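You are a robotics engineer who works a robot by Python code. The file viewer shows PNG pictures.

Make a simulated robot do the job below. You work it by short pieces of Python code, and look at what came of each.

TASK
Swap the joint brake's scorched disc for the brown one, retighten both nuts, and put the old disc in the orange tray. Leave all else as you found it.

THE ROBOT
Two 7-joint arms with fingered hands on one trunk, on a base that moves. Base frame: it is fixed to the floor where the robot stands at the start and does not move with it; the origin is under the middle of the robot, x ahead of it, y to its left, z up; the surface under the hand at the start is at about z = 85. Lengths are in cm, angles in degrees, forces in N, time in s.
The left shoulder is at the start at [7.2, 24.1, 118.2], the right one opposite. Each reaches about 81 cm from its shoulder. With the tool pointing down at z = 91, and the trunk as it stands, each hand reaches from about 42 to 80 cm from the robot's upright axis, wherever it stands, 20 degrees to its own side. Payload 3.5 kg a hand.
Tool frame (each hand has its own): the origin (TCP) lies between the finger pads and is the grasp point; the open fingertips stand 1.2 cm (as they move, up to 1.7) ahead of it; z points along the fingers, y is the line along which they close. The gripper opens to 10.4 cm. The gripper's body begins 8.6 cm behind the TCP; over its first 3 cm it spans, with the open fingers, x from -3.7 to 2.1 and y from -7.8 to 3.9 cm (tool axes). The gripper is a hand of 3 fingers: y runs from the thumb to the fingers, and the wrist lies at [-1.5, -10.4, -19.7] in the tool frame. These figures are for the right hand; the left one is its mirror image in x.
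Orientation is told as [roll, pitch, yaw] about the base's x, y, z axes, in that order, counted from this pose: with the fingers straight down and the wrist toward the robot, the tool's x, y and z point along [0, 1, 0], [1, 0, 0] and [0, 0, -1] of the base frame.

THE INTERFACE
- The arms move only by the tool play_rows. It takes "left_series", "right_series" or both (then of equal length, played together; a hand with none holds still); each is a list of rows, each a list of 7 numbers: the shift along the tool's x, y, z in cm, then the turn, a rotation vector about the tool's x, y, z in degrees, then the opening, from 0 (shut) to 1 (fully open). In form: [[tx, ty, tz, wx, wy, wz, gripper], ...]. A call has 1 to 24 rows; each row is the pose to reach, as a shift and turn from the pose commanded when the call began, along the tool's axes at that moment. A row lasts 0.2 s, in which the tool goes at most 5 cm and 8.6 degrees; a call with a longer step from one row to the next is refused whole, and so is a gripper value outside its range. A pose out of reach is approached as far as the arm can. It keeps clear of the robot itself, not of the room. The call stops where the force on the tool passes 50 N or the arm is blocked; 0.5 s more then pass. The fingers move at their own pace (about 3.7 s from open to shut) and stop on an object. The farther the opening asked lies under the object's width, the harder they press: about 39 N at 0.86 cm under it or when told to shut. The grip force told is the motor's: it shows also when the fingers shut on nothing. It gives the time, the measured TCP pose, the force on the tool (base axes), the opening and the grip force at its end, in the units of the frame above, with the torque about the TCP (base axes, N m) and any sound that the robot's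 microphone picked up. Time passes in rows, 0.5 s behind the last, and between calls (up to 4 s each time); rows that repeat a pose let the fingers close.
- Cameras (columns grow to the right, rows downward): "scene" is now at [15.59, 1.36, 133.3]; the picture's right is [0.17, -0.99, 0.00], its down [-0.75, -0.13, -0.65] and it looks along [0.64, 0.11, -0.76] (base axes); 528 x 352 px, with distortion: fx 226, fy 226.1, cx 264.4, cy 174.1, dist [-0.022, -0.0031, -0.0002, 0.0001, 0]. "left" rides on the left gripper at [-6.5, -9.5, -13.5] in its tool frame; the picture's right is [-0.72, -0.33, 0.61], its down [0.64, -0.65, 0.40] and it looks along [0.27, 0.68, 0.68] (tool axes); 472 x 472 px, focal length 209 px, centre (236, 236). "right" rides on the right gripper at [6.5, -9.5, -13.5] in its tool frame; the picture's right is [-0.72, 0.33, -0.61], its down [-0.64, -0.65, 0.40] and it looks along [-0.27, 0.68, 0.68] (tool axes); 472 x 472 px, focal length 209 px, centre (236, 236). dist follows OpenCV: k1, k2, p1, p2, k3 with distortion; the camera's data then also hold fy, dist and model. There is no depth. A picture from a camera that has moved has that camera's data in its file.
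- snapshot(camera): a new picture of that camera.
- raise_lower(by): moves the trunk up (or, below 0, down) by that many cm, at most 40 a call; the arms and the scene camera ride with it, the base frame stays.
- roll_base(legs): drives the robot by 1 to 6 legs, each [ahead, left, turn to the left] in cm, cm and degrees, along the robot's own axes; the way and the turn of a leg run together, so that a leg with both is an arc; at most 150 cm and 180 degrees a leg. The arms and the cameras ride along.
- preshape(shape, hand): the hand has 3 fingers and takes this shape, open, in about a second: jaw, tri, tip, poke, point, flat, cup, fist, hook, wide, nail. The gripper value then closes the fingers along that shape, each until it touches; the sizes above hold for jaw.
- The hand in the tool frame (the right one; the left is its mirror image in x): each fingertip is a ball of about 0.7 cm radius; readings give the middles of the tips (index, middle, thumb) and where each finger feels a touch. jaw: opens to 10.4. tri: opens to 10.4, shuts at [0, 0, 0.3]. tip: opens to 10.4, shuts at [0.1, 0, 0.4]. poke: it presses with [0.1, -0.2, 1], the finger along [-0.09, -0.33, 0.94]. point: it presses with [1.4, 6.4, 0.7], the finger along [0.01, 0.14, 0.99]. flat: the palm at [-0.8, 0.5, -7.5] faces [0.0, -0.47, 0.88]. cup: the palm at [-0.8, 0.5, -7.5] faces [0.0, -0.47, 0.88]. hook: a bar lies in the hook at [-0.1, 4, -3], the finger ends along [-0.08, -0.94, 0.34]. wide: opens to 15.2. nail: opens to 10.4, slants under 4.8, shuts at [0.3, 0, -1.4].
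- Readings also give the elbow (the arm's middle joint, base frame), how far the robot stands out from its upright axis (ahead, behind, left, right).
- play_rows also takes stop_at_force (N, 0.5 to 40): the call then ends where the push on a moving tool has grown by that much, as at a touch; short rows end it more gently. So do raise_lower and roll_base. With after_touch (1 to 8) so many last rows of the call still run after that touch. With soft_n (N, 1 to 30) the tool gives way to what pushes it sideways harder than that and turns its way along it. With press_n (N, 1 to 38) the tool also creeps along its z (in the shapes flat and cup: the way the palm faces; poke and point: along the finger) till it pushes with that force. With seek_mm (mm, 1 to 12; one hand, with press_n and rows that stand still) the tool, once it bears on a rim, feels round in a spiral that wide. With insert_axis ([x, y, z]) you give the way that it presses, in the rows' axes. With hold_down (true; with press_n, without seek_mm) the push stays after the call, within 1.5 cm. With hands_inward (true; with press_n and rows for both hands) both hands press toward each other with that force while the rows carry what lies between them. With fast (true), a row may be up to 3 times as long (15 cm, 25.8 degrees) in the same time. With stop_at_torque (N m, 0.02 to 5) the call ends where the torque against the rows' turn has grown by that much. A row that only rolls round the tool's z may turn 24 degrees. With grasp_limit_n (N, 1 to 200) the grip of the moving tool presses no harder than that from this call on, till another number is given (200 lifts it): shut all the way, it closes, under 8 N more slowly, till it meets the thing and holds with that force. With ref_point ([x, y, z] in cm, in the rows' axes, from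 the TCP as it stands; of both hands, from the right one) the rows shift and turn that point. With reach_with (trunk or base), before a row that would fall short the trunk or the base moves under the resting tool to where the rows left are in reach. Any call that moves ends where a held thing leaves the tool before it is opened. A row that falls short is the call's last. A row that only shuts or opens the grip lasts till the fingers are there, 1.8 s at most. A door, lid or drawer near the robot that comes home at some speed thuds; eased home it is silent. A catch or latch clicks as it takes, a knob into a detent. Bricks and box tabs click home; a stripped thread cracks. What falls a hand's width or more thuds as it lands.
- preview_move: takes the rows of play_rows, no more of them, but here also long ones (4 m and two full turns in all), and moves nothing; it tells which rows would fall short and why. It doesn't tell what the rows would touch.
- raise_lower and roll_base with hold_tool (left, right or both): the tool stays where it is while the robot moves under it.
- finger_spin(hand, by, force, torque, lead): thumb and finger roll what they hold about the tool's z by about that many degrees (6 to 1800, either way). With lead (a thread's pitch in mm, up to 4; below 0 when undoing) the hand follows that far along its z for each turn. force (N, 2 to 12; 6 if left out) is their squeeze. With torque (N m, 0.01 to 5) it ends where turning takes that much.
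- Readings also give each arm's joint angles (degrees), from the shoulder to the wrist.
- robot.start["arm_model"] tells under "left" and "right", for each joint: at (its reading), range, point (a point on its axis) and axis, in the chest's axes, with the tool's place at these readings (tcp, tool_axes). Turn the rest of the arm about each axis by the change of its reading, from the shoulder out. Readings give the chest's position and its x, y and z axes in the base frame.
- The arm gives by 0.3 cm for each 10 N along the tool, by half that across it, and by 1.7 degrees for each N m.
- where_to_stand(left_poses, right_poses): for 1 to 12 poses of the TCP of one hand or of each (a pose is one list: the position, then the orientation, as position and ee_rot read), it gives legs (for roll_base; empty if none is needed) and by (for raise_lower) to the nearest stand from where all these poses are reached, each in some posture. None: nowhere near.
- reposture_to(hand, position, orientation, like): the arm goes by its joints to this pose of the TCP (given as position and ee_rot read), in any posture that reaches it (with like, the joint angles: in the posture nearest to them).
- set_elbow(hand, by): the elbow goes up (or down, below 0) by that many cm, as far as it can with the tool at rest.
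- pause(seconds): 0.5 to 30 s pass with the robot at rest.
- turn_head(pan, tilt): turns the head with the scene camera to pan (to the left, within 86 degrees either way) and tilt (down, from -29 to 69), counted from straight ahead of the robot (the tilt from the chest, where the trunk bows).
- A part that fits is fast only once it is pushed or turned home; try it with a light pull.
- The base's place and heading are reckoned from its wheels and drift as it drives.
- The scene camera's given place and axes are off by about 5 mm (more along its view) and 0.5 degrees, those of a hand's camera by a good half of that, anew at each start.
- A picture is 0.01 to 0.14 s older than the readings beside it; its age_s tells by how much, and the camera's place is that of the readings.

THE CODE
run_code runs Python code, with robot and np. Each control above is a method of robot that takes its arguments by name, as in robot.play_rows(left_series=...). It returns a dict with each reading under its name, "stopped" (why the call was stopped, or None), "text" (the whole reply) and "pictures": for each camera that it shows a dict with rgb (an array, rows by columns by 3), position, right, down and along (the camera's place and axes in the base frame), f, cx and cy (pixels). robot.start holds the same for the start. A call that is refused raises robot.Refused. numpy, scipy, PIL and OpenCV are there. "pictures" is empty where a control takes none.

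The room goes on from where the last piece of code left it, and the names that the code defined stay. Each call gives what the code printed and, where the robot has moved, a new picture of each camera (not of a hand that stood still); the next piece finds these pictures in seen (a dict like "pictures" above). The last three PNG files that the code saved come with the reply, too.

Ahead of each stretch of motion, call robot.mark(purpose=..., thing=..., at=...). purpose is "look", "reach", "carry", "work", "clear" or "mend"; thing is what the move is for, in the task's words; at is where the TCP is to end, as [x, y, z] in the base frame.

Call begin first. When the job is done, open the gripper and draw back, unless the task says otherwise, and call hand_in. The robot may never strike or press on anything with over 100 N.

Request:
begin()

```text
The code runs in /workdir/runs/start0.
time: 0.0
left_position: [41.31, 23.1, 108.94]
left_ee_rot: [0.0, 0.1, 0.0]
left_ft_force: [0.6, 0.1, -2.1]
left_moment: [0.0, 0.01, -0.03]
left_opening: 10.37
left_finger_force: 0.1
left_shape: jaw
left_fingertips: [[-0.61, 5.81, 0.36], [1.11, 5.88, 0.41], [-0.04, -5.96, 0.22]]
left_joint angles: [73.3, 51.0, -33.5, 138.6, 66.7, -115.2, 63.9]
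left_elbow: [26.37, 46.52, 111.83]
right_position: [51.86, -17.8, 102.81]
right_ee_rot: [-0.1, 0.0, 0.1]
right_ft_force: [0.4, 0.0, -0.2]
right_moment: [0.01, -0.01, 0.0]
right_opening: 10.36
right_finger_force: 0.1
right_shape: jaw
right_fingertips: [[0.58, 5.81, 0.3], [-1.07, 5.93, 0.4], [-0.01, -5.91, 0.21]]
right_joint angles: [58.5, 24.1, -29.1, 118.1, 30.5, -115.2, 40.1]
right_elbow: [30.66, -34.85, 102.14]
trunk travel left (down, up): [-27.9, 47.5]
robot x, y, heading: [0.19, 0.06, -0.1]
stands out: [59.4, 24.0, 53.8, 42.2]
chest position: [5.31, 0.01, 118.55]
chest axes: [[0.9895, 0.0, -0.1446], [0.0, 1.0, 0.0], [0.1446, 0.0, 0.9895]]
head pan, tilt: [9.8, 49.3]
at 0 s; pictures: scene, right, left
```

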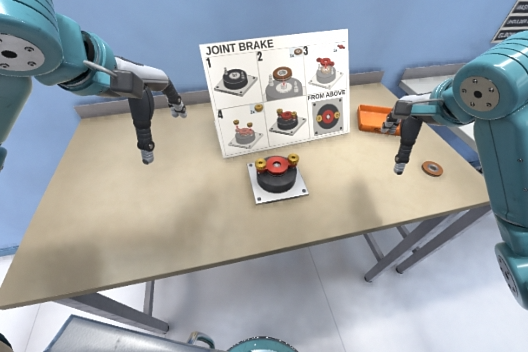

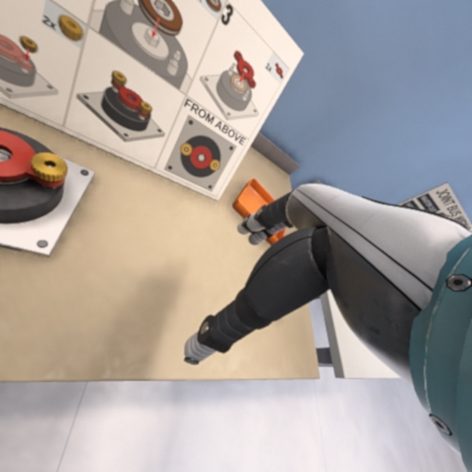

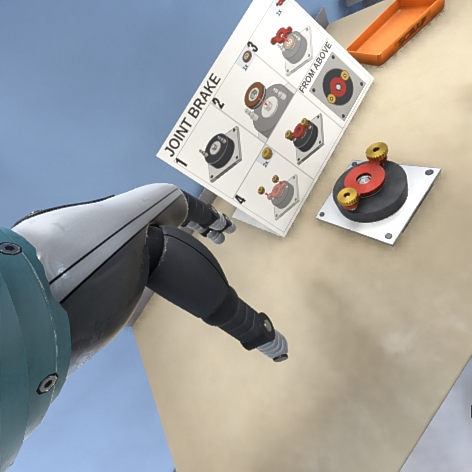

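```python
from PIL import Image
import cv2
S=robot.start
print(S.keys())
for k,p in S['pictures'].items():
    print(k,{a:b for a,b in p.items() if a!='rgb'})
def crop(p,box,s,name):
    im=Image.fromarray(p['rgb'].astype(np.uint8)).crop(box)
    im=im.resize((int(im.width*s),int(im.height*s)),Image.LANCZOS); im.save(name)
P=S['pictures']
crop(P['scene'],(190,20,370,215),6,'a.png')
crop(P['right'],(0,0,320,270),4,'b.png')
crop(P['left'],(150,0,472,260),4,'c.png')
print(S['arm_model'])
```

```text
dict_keys(['stopped', 'text', 'time', 'left_position', 'left_ee_rot', 'left_ft_force', 'left_moment', 'left_opening', 'left_finger_force', 'left_shape', 'left_fingertips', 'left_joint angles', 'left_elbow', 'right_position', 'right_ee_rot', 'right_ft_force', 'right_moment', 'right_opening', 'right_finger_force', 'right_shape', 'right_fingertips', 'right_joint angles', 'right_elbow', 'trunk travel left (down, up)', 'robot x, y, heading', 'stands out', 'chest position', 'chest axes', 'head pan, tilt', 'pictures', 'arm_model'])
scene {'position': array([ 15.59,   1.36, 133.3 ]), 'right': array([ 0.1703, -0.9854,  0.    ]), 'down': array([-0.747 , -0.1291, -0.6521]), 'along': array([ 0.6426,  0.111 , -0.7581]), 'f': 226.0, 'cx': 264.4, 'cy': 174.1, 'fy': 226.1, 'dist': array([-0.022 , -0.0031, -0.0002,  0.0001,  0.    ]), 'model': 'radial', 'age_s': 0.035}
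right {'position': array([ 42.32, -11.23, 116.26]), 'right': array([ 0.3271, -0.7181,  0.6143]), 'down': array([-0.6526, -0.6418, -0.4028]), 'along': array([ 0.6836, -0.2692, -0.6785]), 'f': 209.2, 'cx': 236.0, 'cy': 236.0, 'age_s': 0.032}
left {'position': array([ 31.93,  16.53, 122.59]), 'right': array([-0.3247, -0.7198, -0.6136]), 'down': array([-0.6536,  0.6396, -0.4045]), 'along': array([ 0.6836,  0.2697, -0.6783]), 'f': 209.2, 'cx': 236.0, 'cy': 236.0, 'age_s': 0.032}
{'left': {'at': [73.3, 51.01, -33.52, 138.62, 66.69, -115.15, 63.9], 'range': [[-66.0, 170.0], [-23.0, 147.0], [-147.0, 147.0], [2.0, 144.0], [-164.0, 164.0], [-115.0, 115.0], [-172.0, 172.0]], 'point': [[2.0, 17.35, 0.0], [2.0, 24.05, 0.0], [7.45, 31.08, -1.64], [22.05, 46.49, -3.51], [24.4, 39.98, 2.78], [23.98, 24.59, 13.8], [27.89, 24.59, 9.93]], 'axis': [[0.0, -1.0, 0.0], [0.2873, 0.0, 0.9578], [-0.6027, -0.7772, 0.1808], [0.4619, -0.5246, -0.7152], [0.0221, 0.8129, -0.582], [-0.6315, -0.4399, -0.6385], [-0.711, 0.0, 0.7032]], 'slides': [False, False, False, False, False, False, False], 'tcp': [37.16, 23.08, -4.21], 'tool_axes': [[0.0, 1.0, 0.0], [0.9895, 0.0, 0.1446], [0.1446, 0.0, -0.9895]]}, 'right': {'at': [58.54, 24.12, -29.05, 118.14, 30.46, -115.16, 40.11], 'range': [[-66.0, 170.0], [-23.0, 147.0], [-147.0, 147.0], [2.0, 144.0], [-164.0, 164.0], [-115.0, 115.0], [-172.0, 172.0]], 'point': [[2.0, -17.35, 0.0], [2.0, -24.05, 0.0], [9.04, -27.75, -4.31], [27.28, -35.1, -12.52], [31.74, -30.34, -5.82], [35.23, -19.29, 9.16], [39.14, -19.29, 5.29]], 'axis': [[0.0, -1.0, 0.0], [-0.522, 0.0, -0.853], [0.7785, -0.4086, -0.4764], [-0.0512, -0.7979, 0.6007], [0.1845, 0.5836, 0.7908], [0.4535, -0.7644, 0.4583], [0.7108, 0.0, -0.7034]], 'slides': [False, False, False, False, False, False, False], 'tcp':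 [48.41, -17.78, -8.85], 'tool_axes': [[-0.0004, 1.0, -0.0004], [0.9895, 0.0005, 0.1444], [0.1444, -0.0004, -0.9895]]}}
at 0 s; pictures: a.png, b.png, c.png
```

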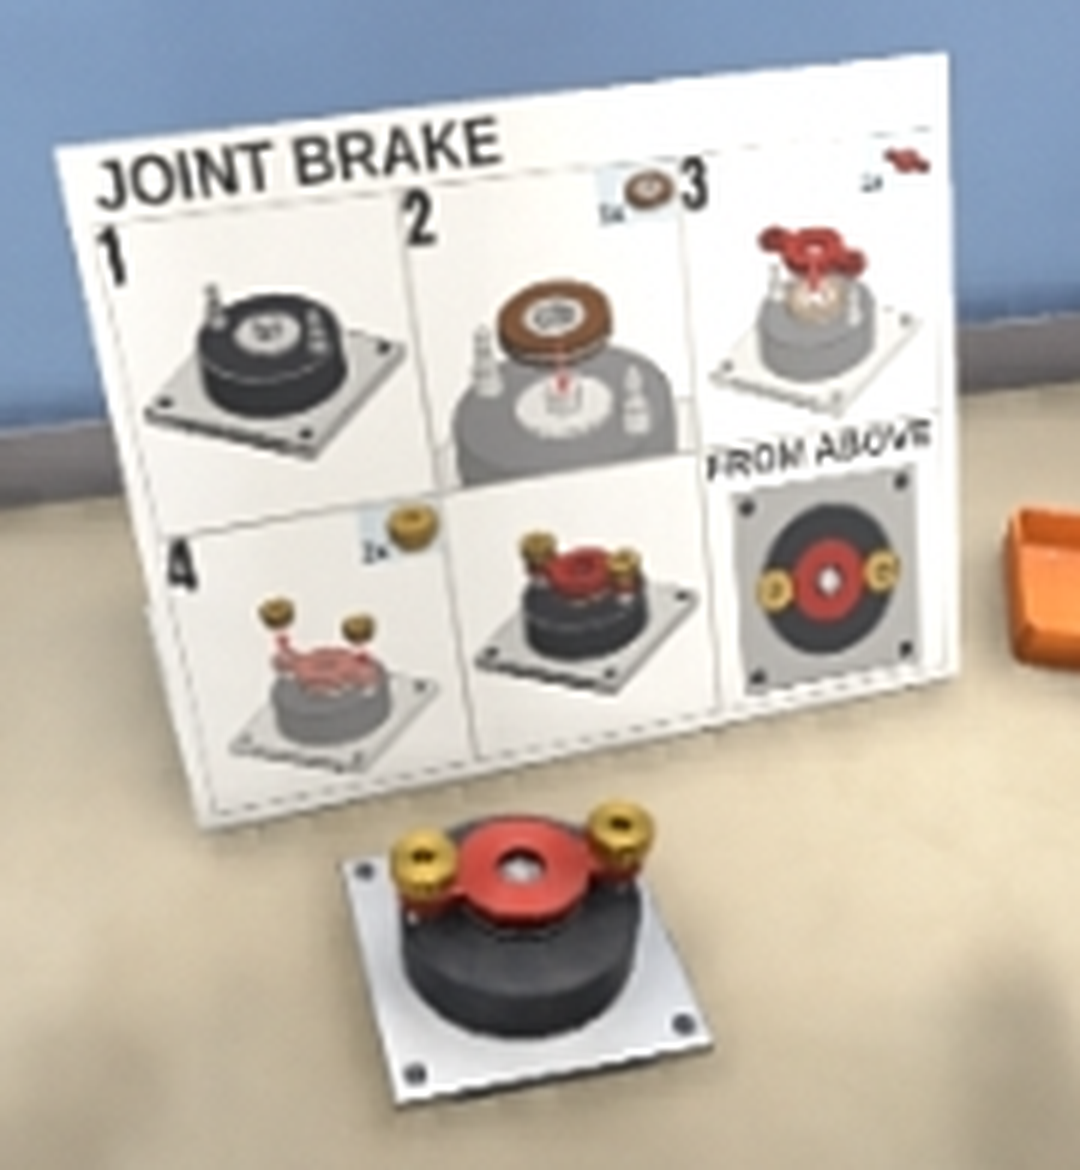

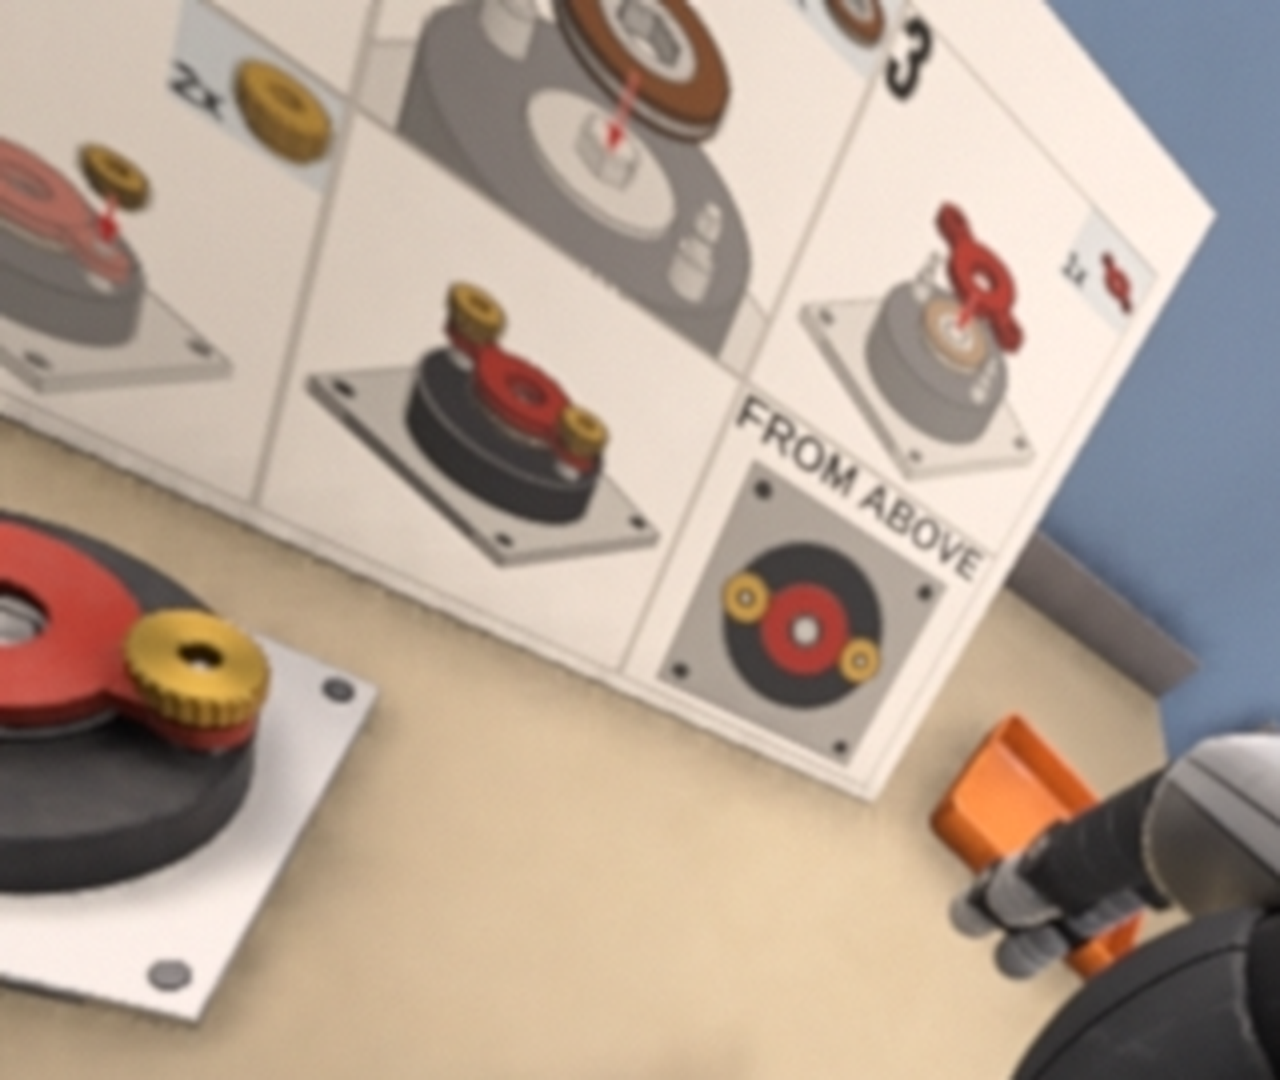

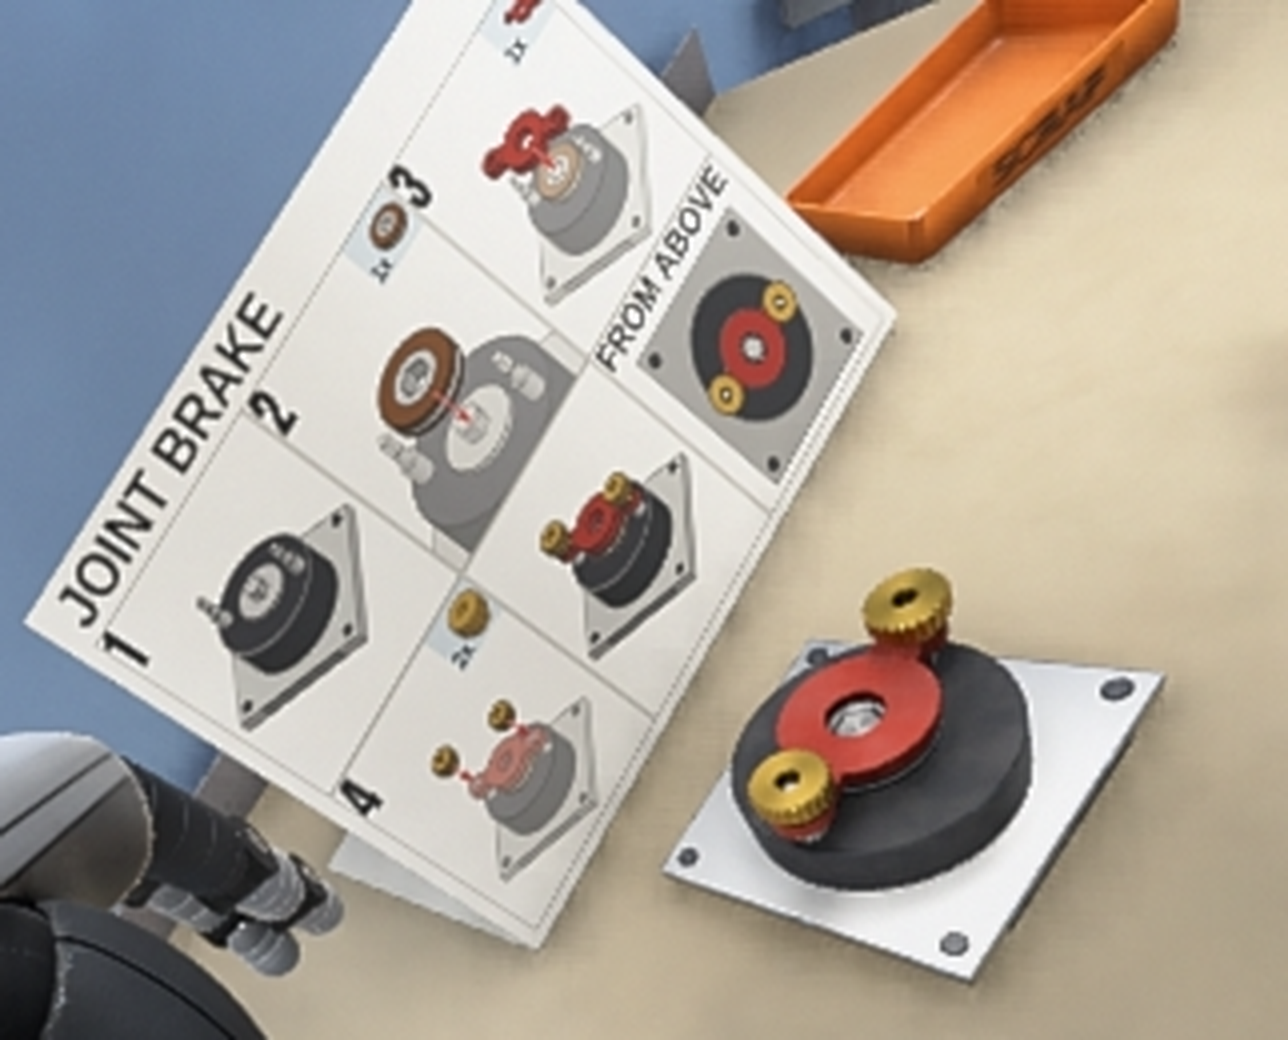

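```python
from scipy.spatial.transform import Rotation as Rot
from scipy.optimize import least_squares
from PIL import ImageDraw
def snap(cam,n=6):
    ps=[robot.snapshot(camera=cam)['pictures'][cam] for _ in range(n)]
    p=dict(ps[-1]); p['rgb']=np.mean([q['rgb'].astype(float) for q in ps],0); return p
def proj(p,X):
    X=np.atleast_2d(np.array(X,float)); d=X-p['position']
    x=d@p['right']/(d@p['along']); y=d@p['down']/(d@p['along'])
    if 'dist' in p:
        k1,k2,p1,p2,k3=p['dist']; r2=x*x+y*y; f=1+k1*r2+k2*r2**2+k3*r2**3
        x,y=x*f+2*p1*x*y+p2*(r2+2*x*x), y*f+p1*(r2+2*y*y)+2*p2*x*y
    return np.stack([p['cx']+p['f']*x,p['cy']+p.get('fy',p['f'])*y],-1)
def ray(p,uv):
    x=(uv[0]-p['cx'])/p['f']; y=(uv[1]-p['cy'])/p.get('fy',p['f'])
    if 'dist' in p:
        K=np.array([[p['f'],0,p['cx']],[0,p['fy'],p['cy']],[0,0,1.]])
        x,y=cv2.undistortPoints(np.array([[uv]],float),K,p['dist'])[0,0]
    d=p['along']+x*p['right']+y*p['down']; return d/np.linalg.norm(d)
def onz(p,uv,z):
    d=ray(p,uv); return p['position']+d*(z-p['position'][2])/d[2]
def tri(obs):
    A=np.zeros((3,3));b=np.zeros(3)
    for p,uv in obs:
        d=ray(p,uv); M=np.eye(3)-np.outer(d,d); A+=M; b+=M@p['position']
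    X=np.linalg.solve(A,b)
    return X,[np.round(proj(p,X)[0]-uv,1) for p,uv in obs]
def view(p,box,s,name,pts=None,lines=None,grid=10,gamma=1.0):
    a=(np.clip(p['rgb'],0,255)/255.)**gamma*255
    im=Image.fromarray(a.astype(np.uint8)).crop(box)
    im=im.resize((int(im.width*s),int(im.height*s)),Image.BICUBIC)
    d=ImageDraw.Draw(im)
    T=lambda u:((u[0]-box[0]+.5)*s,(u[1]-box[1]+.5)*s)
    if grid:
        for u in range(-(-box[0]//grid)*grid,box[2],grid):
            x=T((u,0))[0]; d.line([(x,0),(x,8)],fill=(0,255,255)); d.text((x+2,8),str(u),fill=(0,0,255))
        for v in range(-(-box[1]//grid)*grid,box[3],grid):
            y=T((0,v))[1]; d.line([(0,y),(8,y)],fill=(0,255,255)); d.text((10,y-5),str(v),fill=(0,0,255))
    if pts is not None:
        for u in proj(p,pts):
            x,y=T(u); d.ellipse([x-2,y-2,x+2,y+2],fill=(0,255,0))
    for L in (lines or []):
        d.line([T(u) for u in proj(p,L)],fill=(0,255,0),width=1)
    im.save(name); return im
def circ(c,r,n=60):
    t=np.linspace(0,2*np.pi,n); return np.array(c)+r*np.stack([np.cos(t),np.sin(t),0*t],1)
P0={c:snap(c) for c in ('scene','left','right')}
print(robot.snapshot(camera='scene')['text'])
view(P0['scene'],(240,145,320,210),14,'a.png')
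view(P0['right'],(0,115,105,260),9,'b.png')
view(P0['left'],(310,130,450,250),9,'c.png')
```

```text
taken
at 0 s; pictures: a.png, b.png, c.png
```

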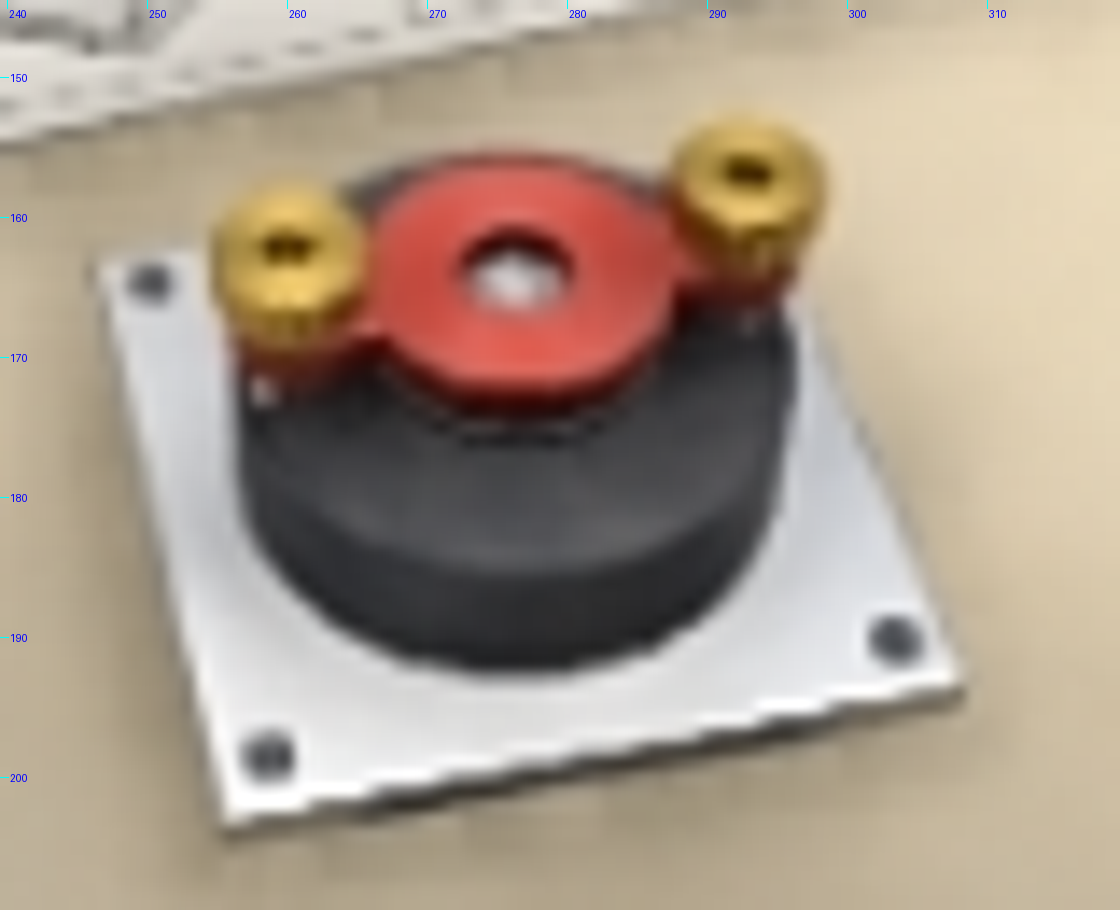

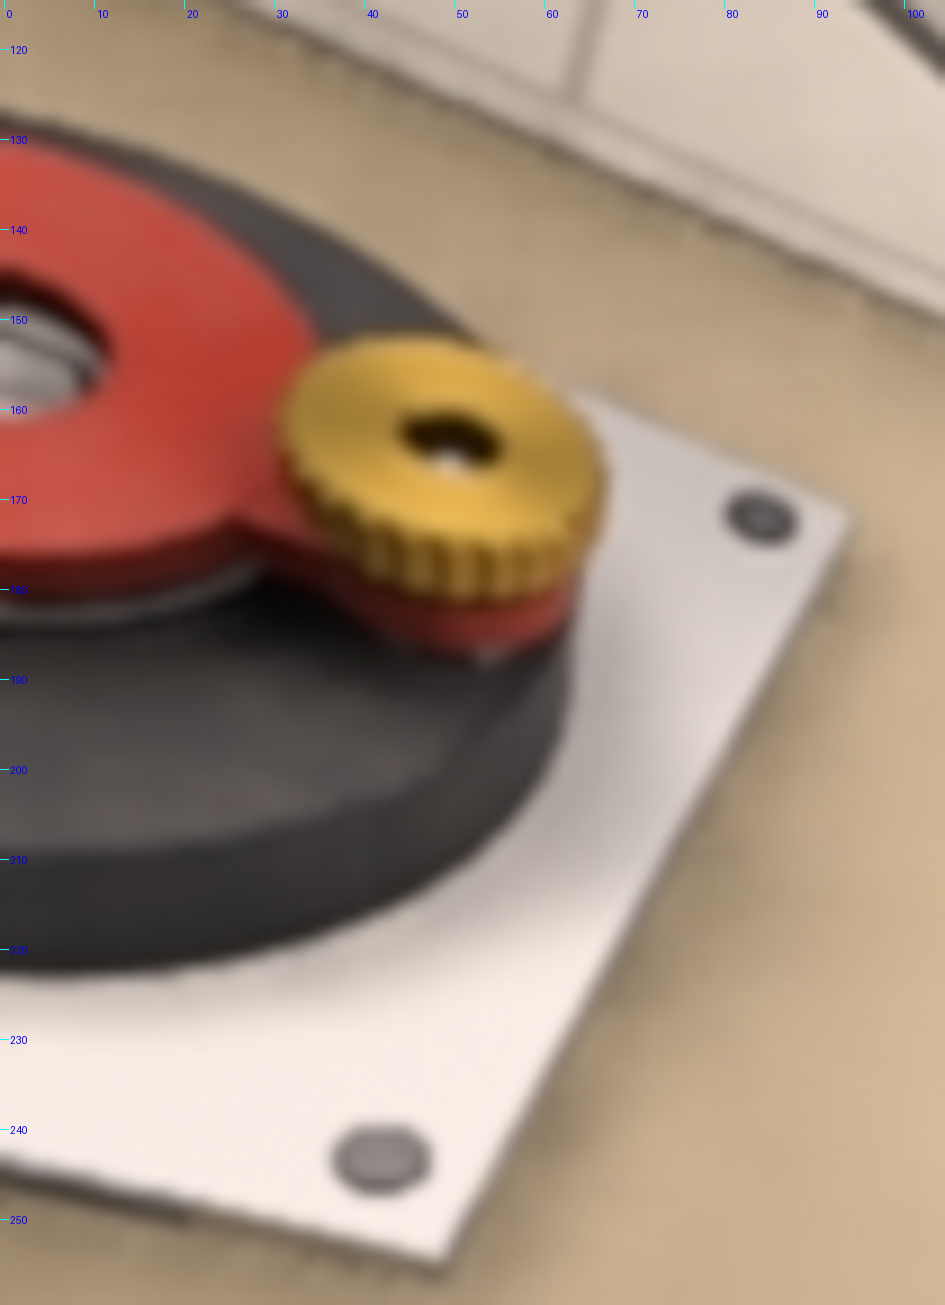

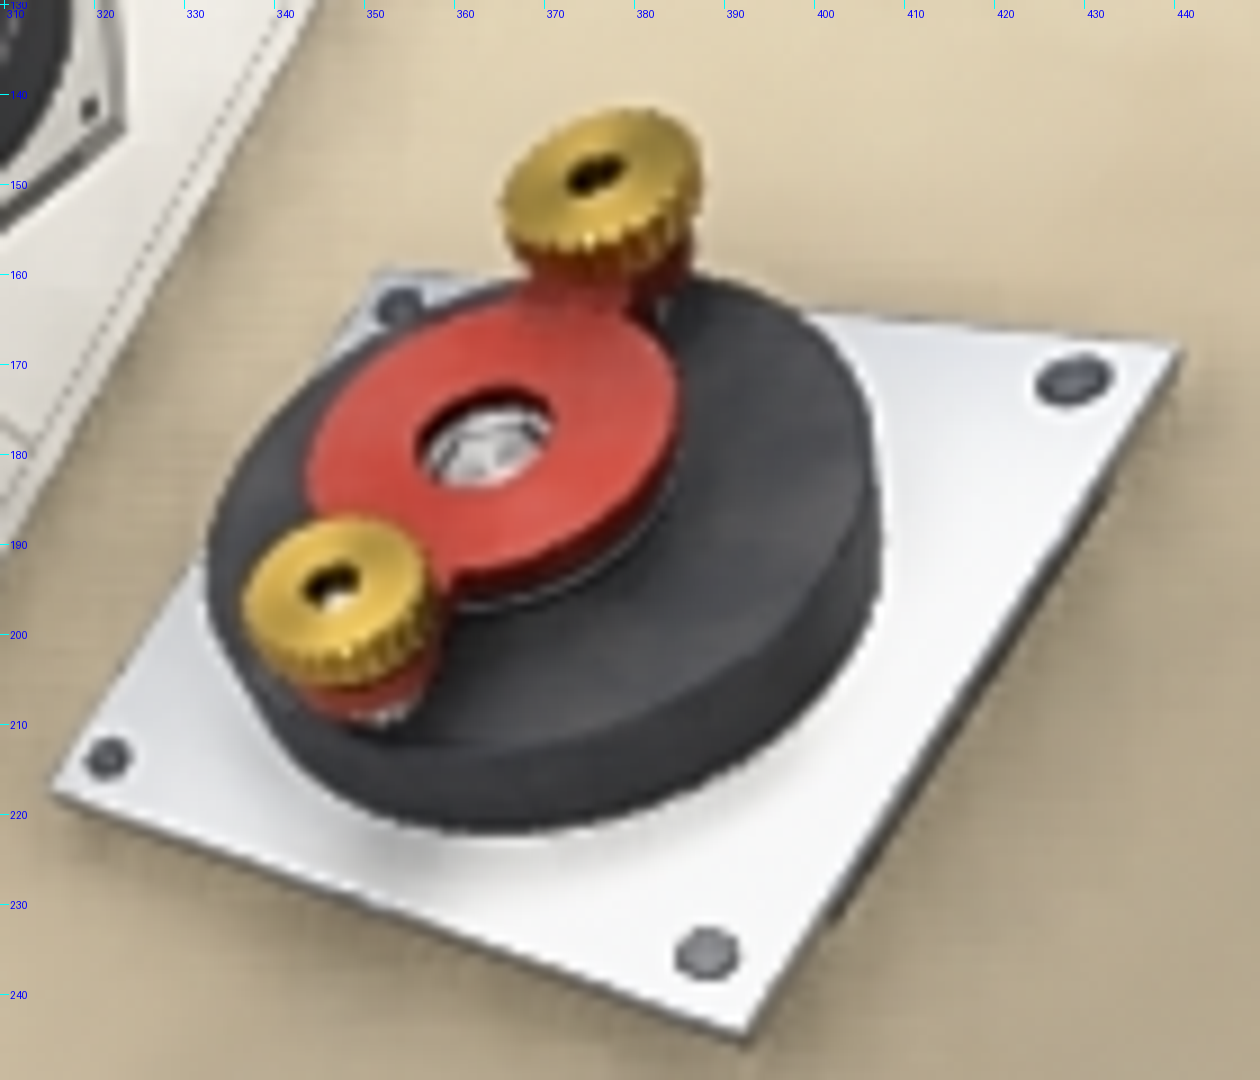

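```python
def px(box,s,x,y): return np.array([box[0]+x/s-.5,box[1]+y/s-.5])
sc=lambda x,y:(P0['scene'],px((240,145),14,x,y))
ri=lambda x,y:(P0['right'],px((0,115),9,x,y))
le=lambda x,y:(P0['left'],px((310,130),9,x,y))
F={'nutR':[sc(747,172),ri(450,441),le(596,174)],
'nutL':[sc(287,247),le(331,586)],
'hole':[sc(516,270),le(485,437)],
'sNR':[sc(895,640),ri(381,1159),le(1073,380)],
'sNL':[sc(268,756),le(707,953)],
'sFL':[sc(149,284),le(108,758)],
'sFR':[ri(761,518),le(400,307)],
'cNR':[sc(966,682),ri(447,1268),le(1182,345)],
'cNL':[sc(224,822),le(746,1040)],
'cFL':[sc(94,260),le(50,790)],
'cFR':[ri(855,515),le(378,268)]}
for k,o in F.items():
    X,e=tri(o); print(k,X.round(2),e)
    if len(o)==3: print('   hands',tri(o[1:])[0].round(2))
view(P0['scene'],(345,90,465,190),10,'a.png')
view(P0['right'],(80,0,240,110),8,'b.png')
view(P0['left'],(190,20,370,240),5.5,'c.png')
```

```text
nutR [55.45  1.26 93.61] [array([-0.5,  1.6]), array([ 1.1, -1.9]), array([ 0.1, -1.6])]
   hands [55.42  1.33 93.3 ]
nutL [52.42  8.95 93.64] [array([-0.6,  1.1]), array([-0.6, -1.8])]
hole [53.94  5.12 92.11] [array([-0.6,  1.2]), array([-0.7, -2. ])]
sNR [50.74 -2.46 87.02] [array([-0.5,  1.3]), array([ 0.6, -1.4]), array([ 0.2, -1.8])]
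   hands [50.72 -2.43 86.63]
sNL [46.36  8.3  87.15] [array([-0.7,  0.9]), array([-0.3, -1.8])]
sFL [57.03 12.7  87.2 ] [array([-0.5,  0.9]), array([-0.4, -1.4])]
sFR [61.4   2.02 86.69] [array([ 0.1, -0.1]), array([0.1, 0.1])]
cNR [50.21 -3.83 86.75] [array([-0.5,  1.4]), array([ 0.5, -1.7]), array([ 0.3, -1.8])]
   hands [50.19 -3.82 86.32]
cNL [44.98  8.87 86.92] [array([-1.,  1.]), array([-0.3, -2.3])]
cFL [57.42 13.95 87.18] [array([-0.7,  1. ]), array([-0.4, -1.7])]
cFR [62.74  1.49 86.51] [array([ 0.3, -0.4]), array([0.3, 0.3])]
at 0 s; pictures: a.png, b.png, c.png
```

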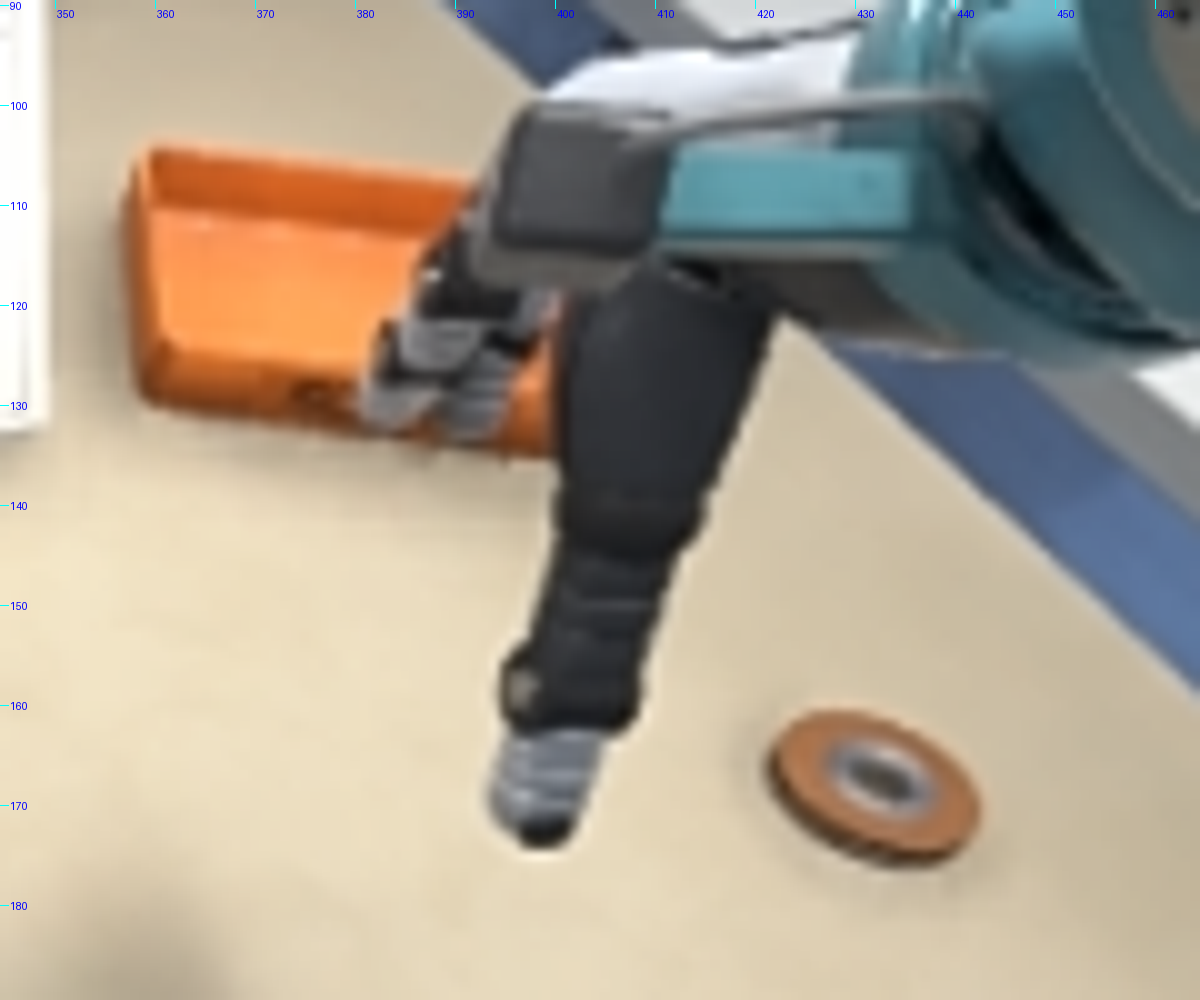

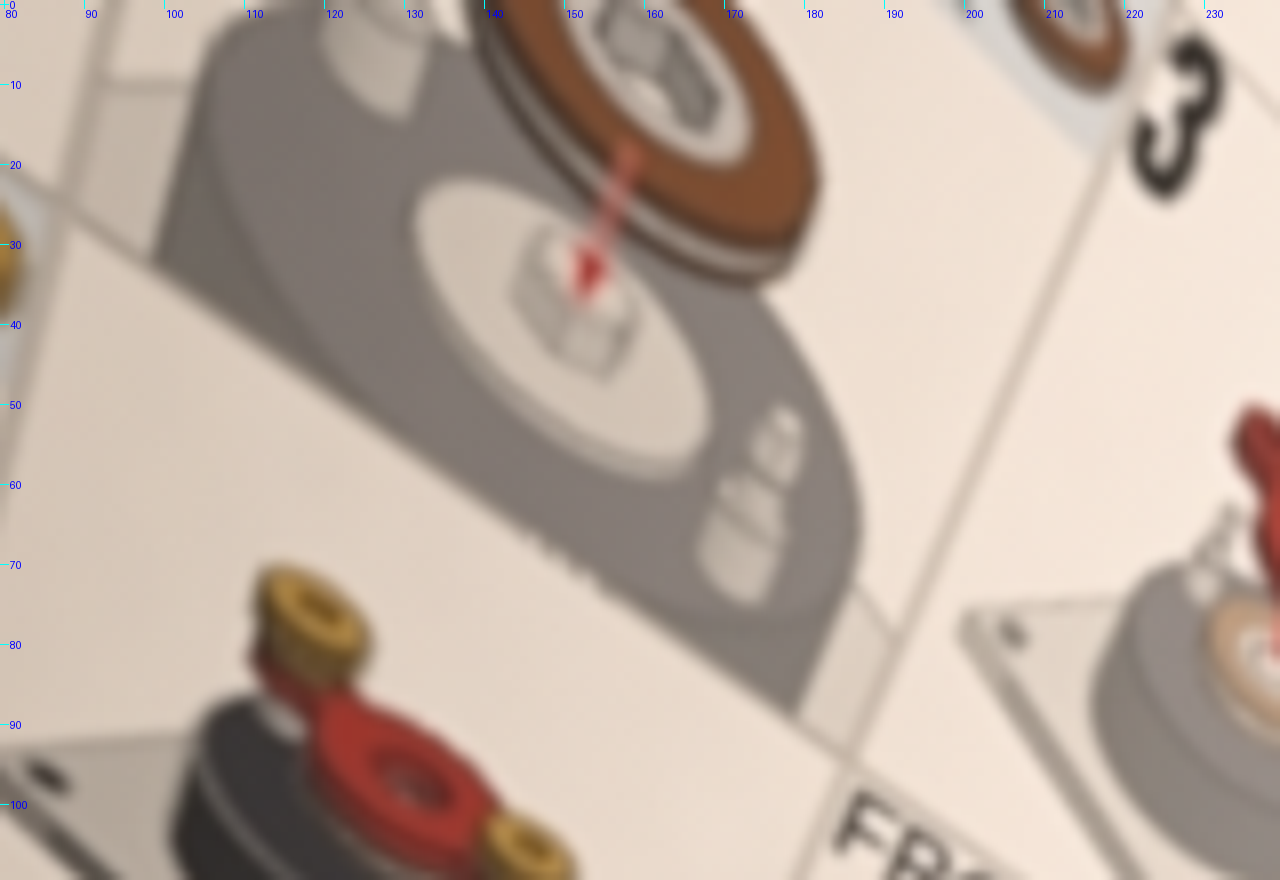

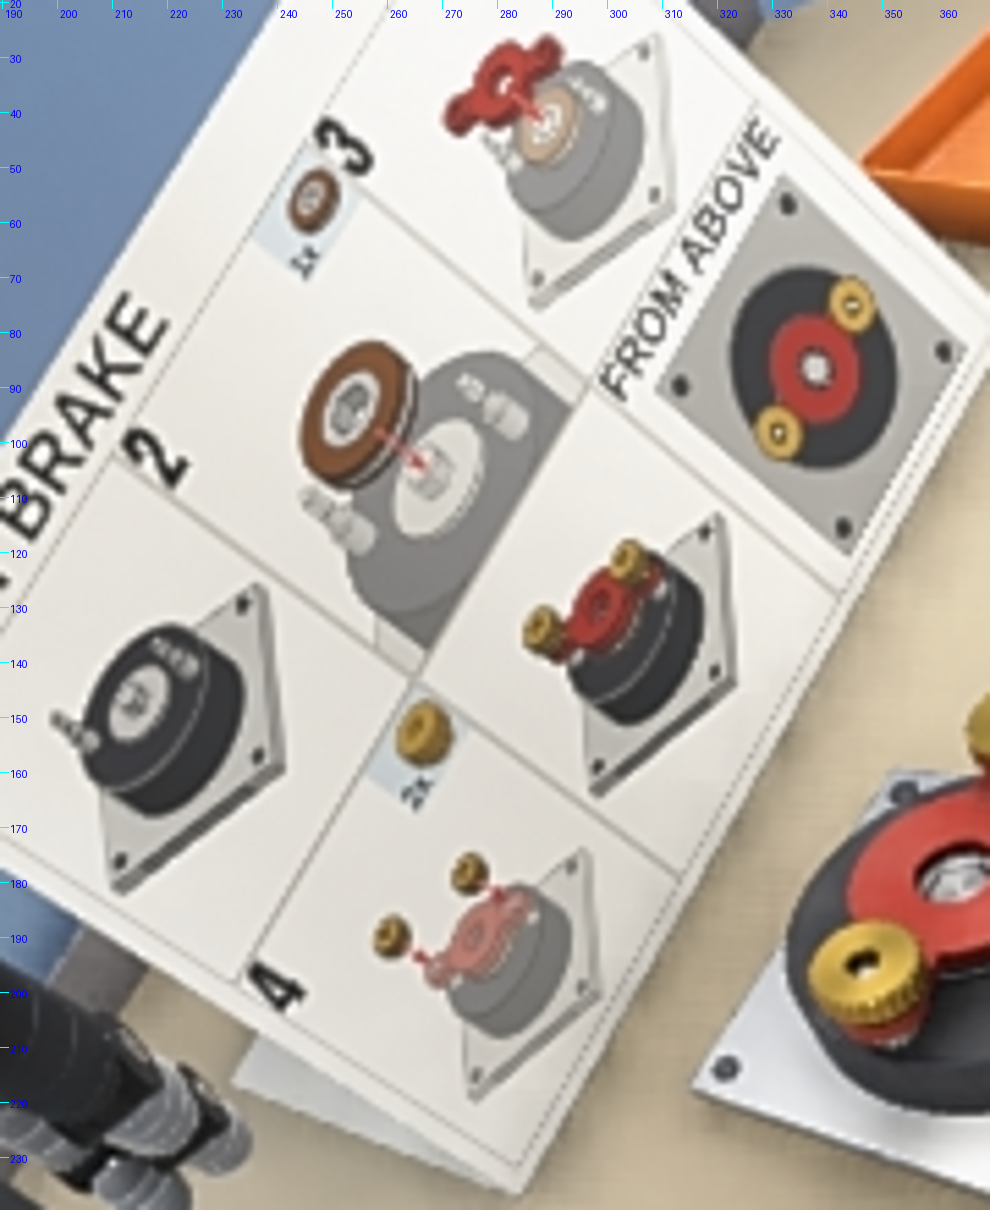

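```python
s2=lambda x,y:px((345,90),10,x,y)
for z in (85.5,86.2):
    print('disc',onz(P0['scene'],s2(878,781),z).round(2), [onz(P0['scene'],s2(*q),z).round(1) for q in [(775,755),(982,808),(850,708),(900,853)]])
print('tray',[onz(P0['scene'],s2(*q),z).round(1) for q,z in [((148,148),88.5),((165,345),88.5),((145,402),85.5),((550,458),85.5),((160,208),85.8)]])
view(P0['left'],(330,0,472,80),8,'a.png')
view(P0['right'],(200,150,330,280),8,'b.png')
# card corners
print('card BL',tri([(P0['scene'],np.array([223.,157.8])),(P0['left'],np.array([284.5,236.5]))]))
print('card BR',tri([(P0['scene'],np.array([349.3,132])),(P0['left'],np.array([373.5,79.5])),(P0['right'],np.array([218,199.5]))]))
print('card TL',tri([(P0['scene'],np.array([198.5,44])),(P0['left'],np.array([155.5,155]))]))
print('card TR',tri([(P0['scene'],np.array([347.5,28.3])),(P0['right'],np.array([303.5,53]))]))
for uv in [(0,305),(264,247),(490,201),(383,82),(75,118)]: print('table',onz(P0['scene'],uv,85.5).round(1))
```

```text
disc [ 66.84 -39.2   85.5 ] [array([ 67.4, -36.5,  85.5]), array([ 66.2, -41.9,  85.5]), array([ 69.8, -39.3,  85.5]), array([ 64. , -39. ,  85.5])]
disc [ 66.09 -38.6   86.2 ] [array([ 66.6, -35.9,  86.2]), array([ 65.5, -41.3,  86.2]), array([ 69. , -38.7,  86.2]), array([ 63.3, -38.4,  86.2])]
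tray [array([ 91.9, -20. ,  88.5]), array([ 80.1, -19.4,  88.5]), array([ 81. , -19.7,  85.5]), array([ 80.4, -32.8,  85.5]), array([ 92.5, -21.3,  85.8])]
card BL (array([58.25747281, 20.88918481, 87.34883681]), [array([-0.6,  0.8]), array([-0.2, -1.3])])
card BR (array([ 77.32784564, -15.70527556,  86.26882531]), [array([-1.1,  1.5]), array([-0.6, -2. ]), array([0.7, 0.2])])
card TL (array([ 74.60521726,  28.64695538, 111.30164415]), [array([0.5, 0.8]), array([-1.2, -0.3])])
card TR (array([ 91.52108026,  -9.30442356, 111.90343061]), [array([-1.2,  1. ]), array([ 2.3, -0.2])])
table [14.5 53.  85.5]
table [35.4  4.9 85.5]
table [ 57.  -50.9  85.5]
table [117.1 -33.6  85.5]
table [70.9 80.8 85.5]
at 0 s; pictures: a.png, b.png
```

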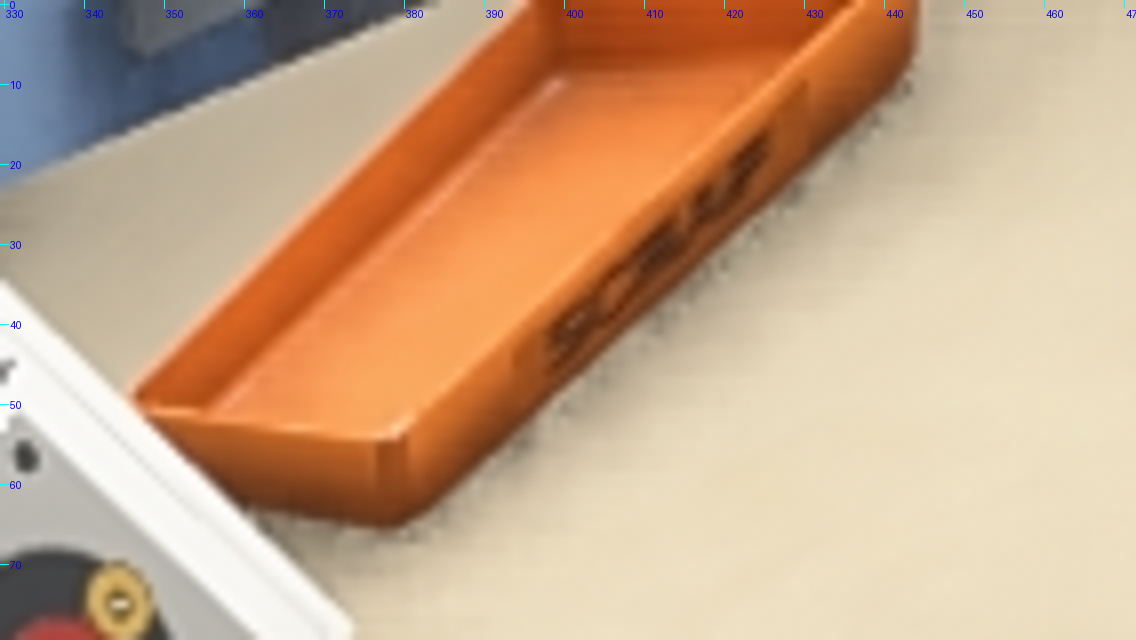

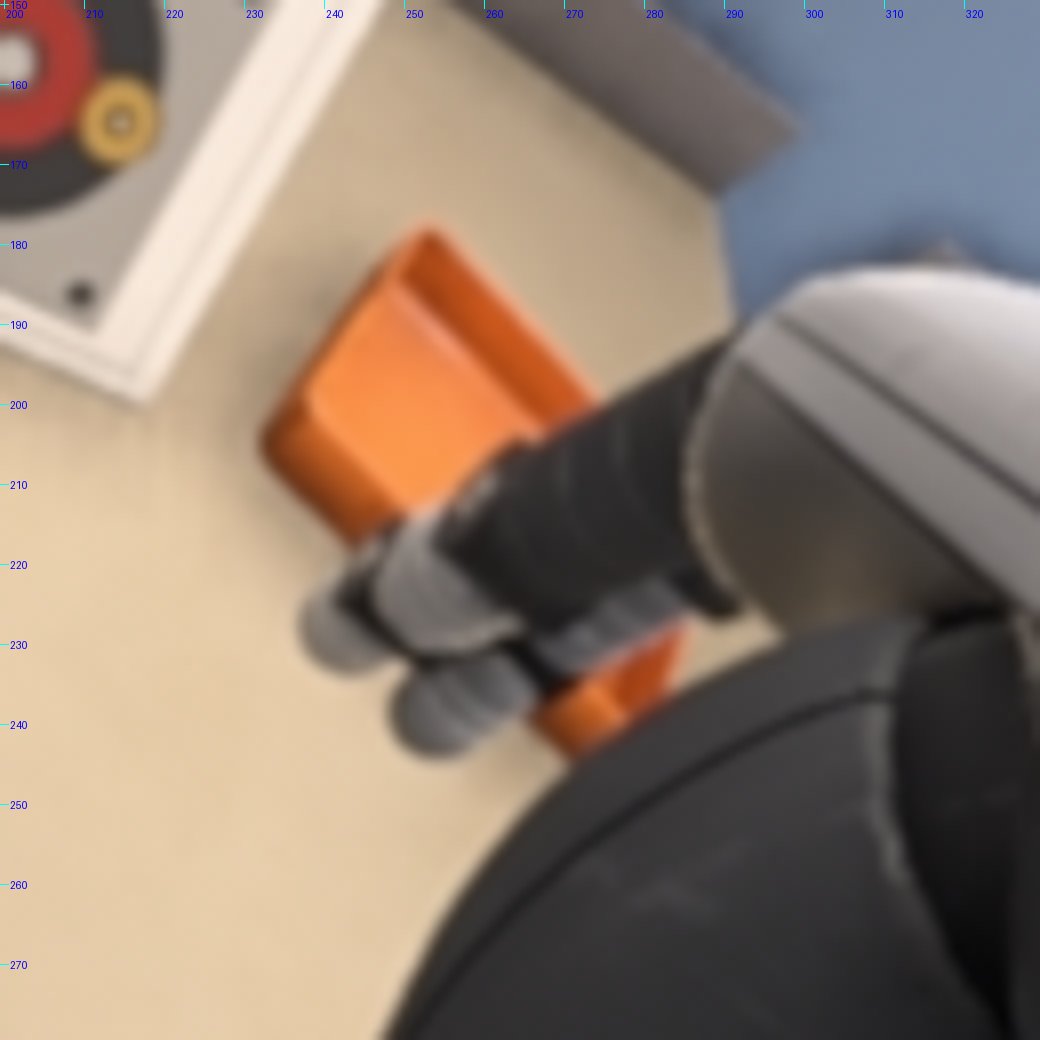

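```python
R0=np.array([[0,1,0],[1,0,0],[0,0,-1.]]).T
def Rof(rpy): return Rot.from_euler('xyz',rpy,degrees=True).as_matrix()@R0
st={'last':robot.start}
def pose(h,r=None):
    r=r or st['last']; return np.array(r[h+'_position'],float),Rof(r[h+'_ee_rot'])
def rel(p0,Ra,p,Rb,g):
    return [*map(float,Ra.T@(np.array(p,float)-p0)),*map(float,Rot.from_matrix(Ra.T@Rb).as_rotvec(degrees=True)),float(g)]
def prev(h,poses):
    p0,Ra=pose(h)
    r=robot.preview_move(**{h+'_series':[rel(p0,Ra,p,Rof(o),1) for p,o in poses]})
    return r['text']
print(prev('right',[([55.4,1.3,100],[0,0,22]),([55.4,1.3,93],[0,0,22]),([52.4,9,93],[0,0,22]),([50,-10,86.5],[0,0,22])]))
print(prev('right',[([66,-39,86.5],[0,0,0])]))
print(prev('right',[([66,-39,86.5],[0,0,22])]))
print(prev('right',[([66,-39,86.5],[0,0,-30])]))
print(prev('right',[([84.5,-27.5,88],[0,0,0])]))
print(prev('right',[([84.5,-27.5,88],[0,-20,0])]))
print(prev('left',[([54,5,100],[0,0,22]),([54,5,92],[0,0,22])]))
print(prev('left',[([52.4,9,100],[0,0,0]),([52.4,9,93],[0,0,0])]))
print(robot.where_to_stand(right_poses=[[84.5,-27.5,88,0,0,0],[66,-39,86.5,0,0,0],[54,5,92,0,0,22],[54,5,100,0,0,22]],left_poses=[[54,5,92,0,0,22],[54,5,100,0,0,22]]))
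print(robot.where_to_stand(right_poses=[[84.5,-27.5,88,0,0,0]]))
```

```text
every row is in reach
right fingertips at the last pose, as now bent (base frame): [[55.1, -7.2, 86.2], [55.9, -8.8, 86.1], [44.5, -12.2, 86.3]]
every row is in reach
right fingertips at the last pose, as now bent (base frame): [[71.7, -38.4, 86.1], [71.8, -40.1, 86.0], [60.0, -39.0, 86.2]]
every row is in reach
right fingertips at the last pose, as now bent (base frame): [[71.1, -36.3, 86.1], [71.8, -37.8, 86.0], [60.5, -41.2, 86.2]]
every row is in reach
right fingertips at the last pose, as now bent (base frame): [[71.3, -41.4, 86.1], [70.5, -42.9, 86.0], [60.8, -36.0, 86.2]]
right hand would fall short: row 1 (row 1: the arm is stretched; short by 10.0 cm and 0.0 degrees; no clear posture reaches the last pose from here; it does with the base 10.0 cm ahead and 0.0 to the left and the trunk moved by -15.0; with reach_with the robot looks for a place from which the rows are in reach)
right fingertips at the last pose, as now bent (base frame): [[90.3, -26.9, 87.6], [90.4, -28.6, 87.5], [78.6, -27.5, 87.7]]
right hand would fall short: row 1 (row 1: the arm is stretched; short by 5.1 cm and 3.0 degrees; the last pose is in reach with the trunk moved by -20.0 cm; with reach_with the robot looks for a place from which the rows are in reach)
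right fingertips at the last pose, as now bent (base frame): [[90.0, -26.9, 89.6], [90.1, -28.6, 89.6], [79.0, -27.5, 85.7]]
every row is in reach
left fingertips at the last pose, as now bent (base frame): [[59.7, 6.6, 91.8], [59.2, 8.2, 91.7], [48.6, 2.8, 91.9]]
every row is in reach
left fingertips at the last pose, as now bent (base frame): [[58.3, 8.4, 92.8], [58.4, 10.1, 92.7], [46.6, 9.0, 92.9]]
{'stopped': None, 'text': 'legs: [[15.0, -7.5, 0.0], [0.0, 0.0, 15.0]]\nby: 0.0', 'legs': [[15.0, -7.5, 0.0], [0.0, 0.0, 15.0]], 'by': 0.0, 'pictures': {}}
{'stopped': None, 'text': 'legs: [[22.5, 0.0, 0.0]]\nby: 0.0', 'legs': [[22.5, 0.0, 0.0]], 'by': 0.0, 'pictures': {}}
at 0 s; pictures: scene
```

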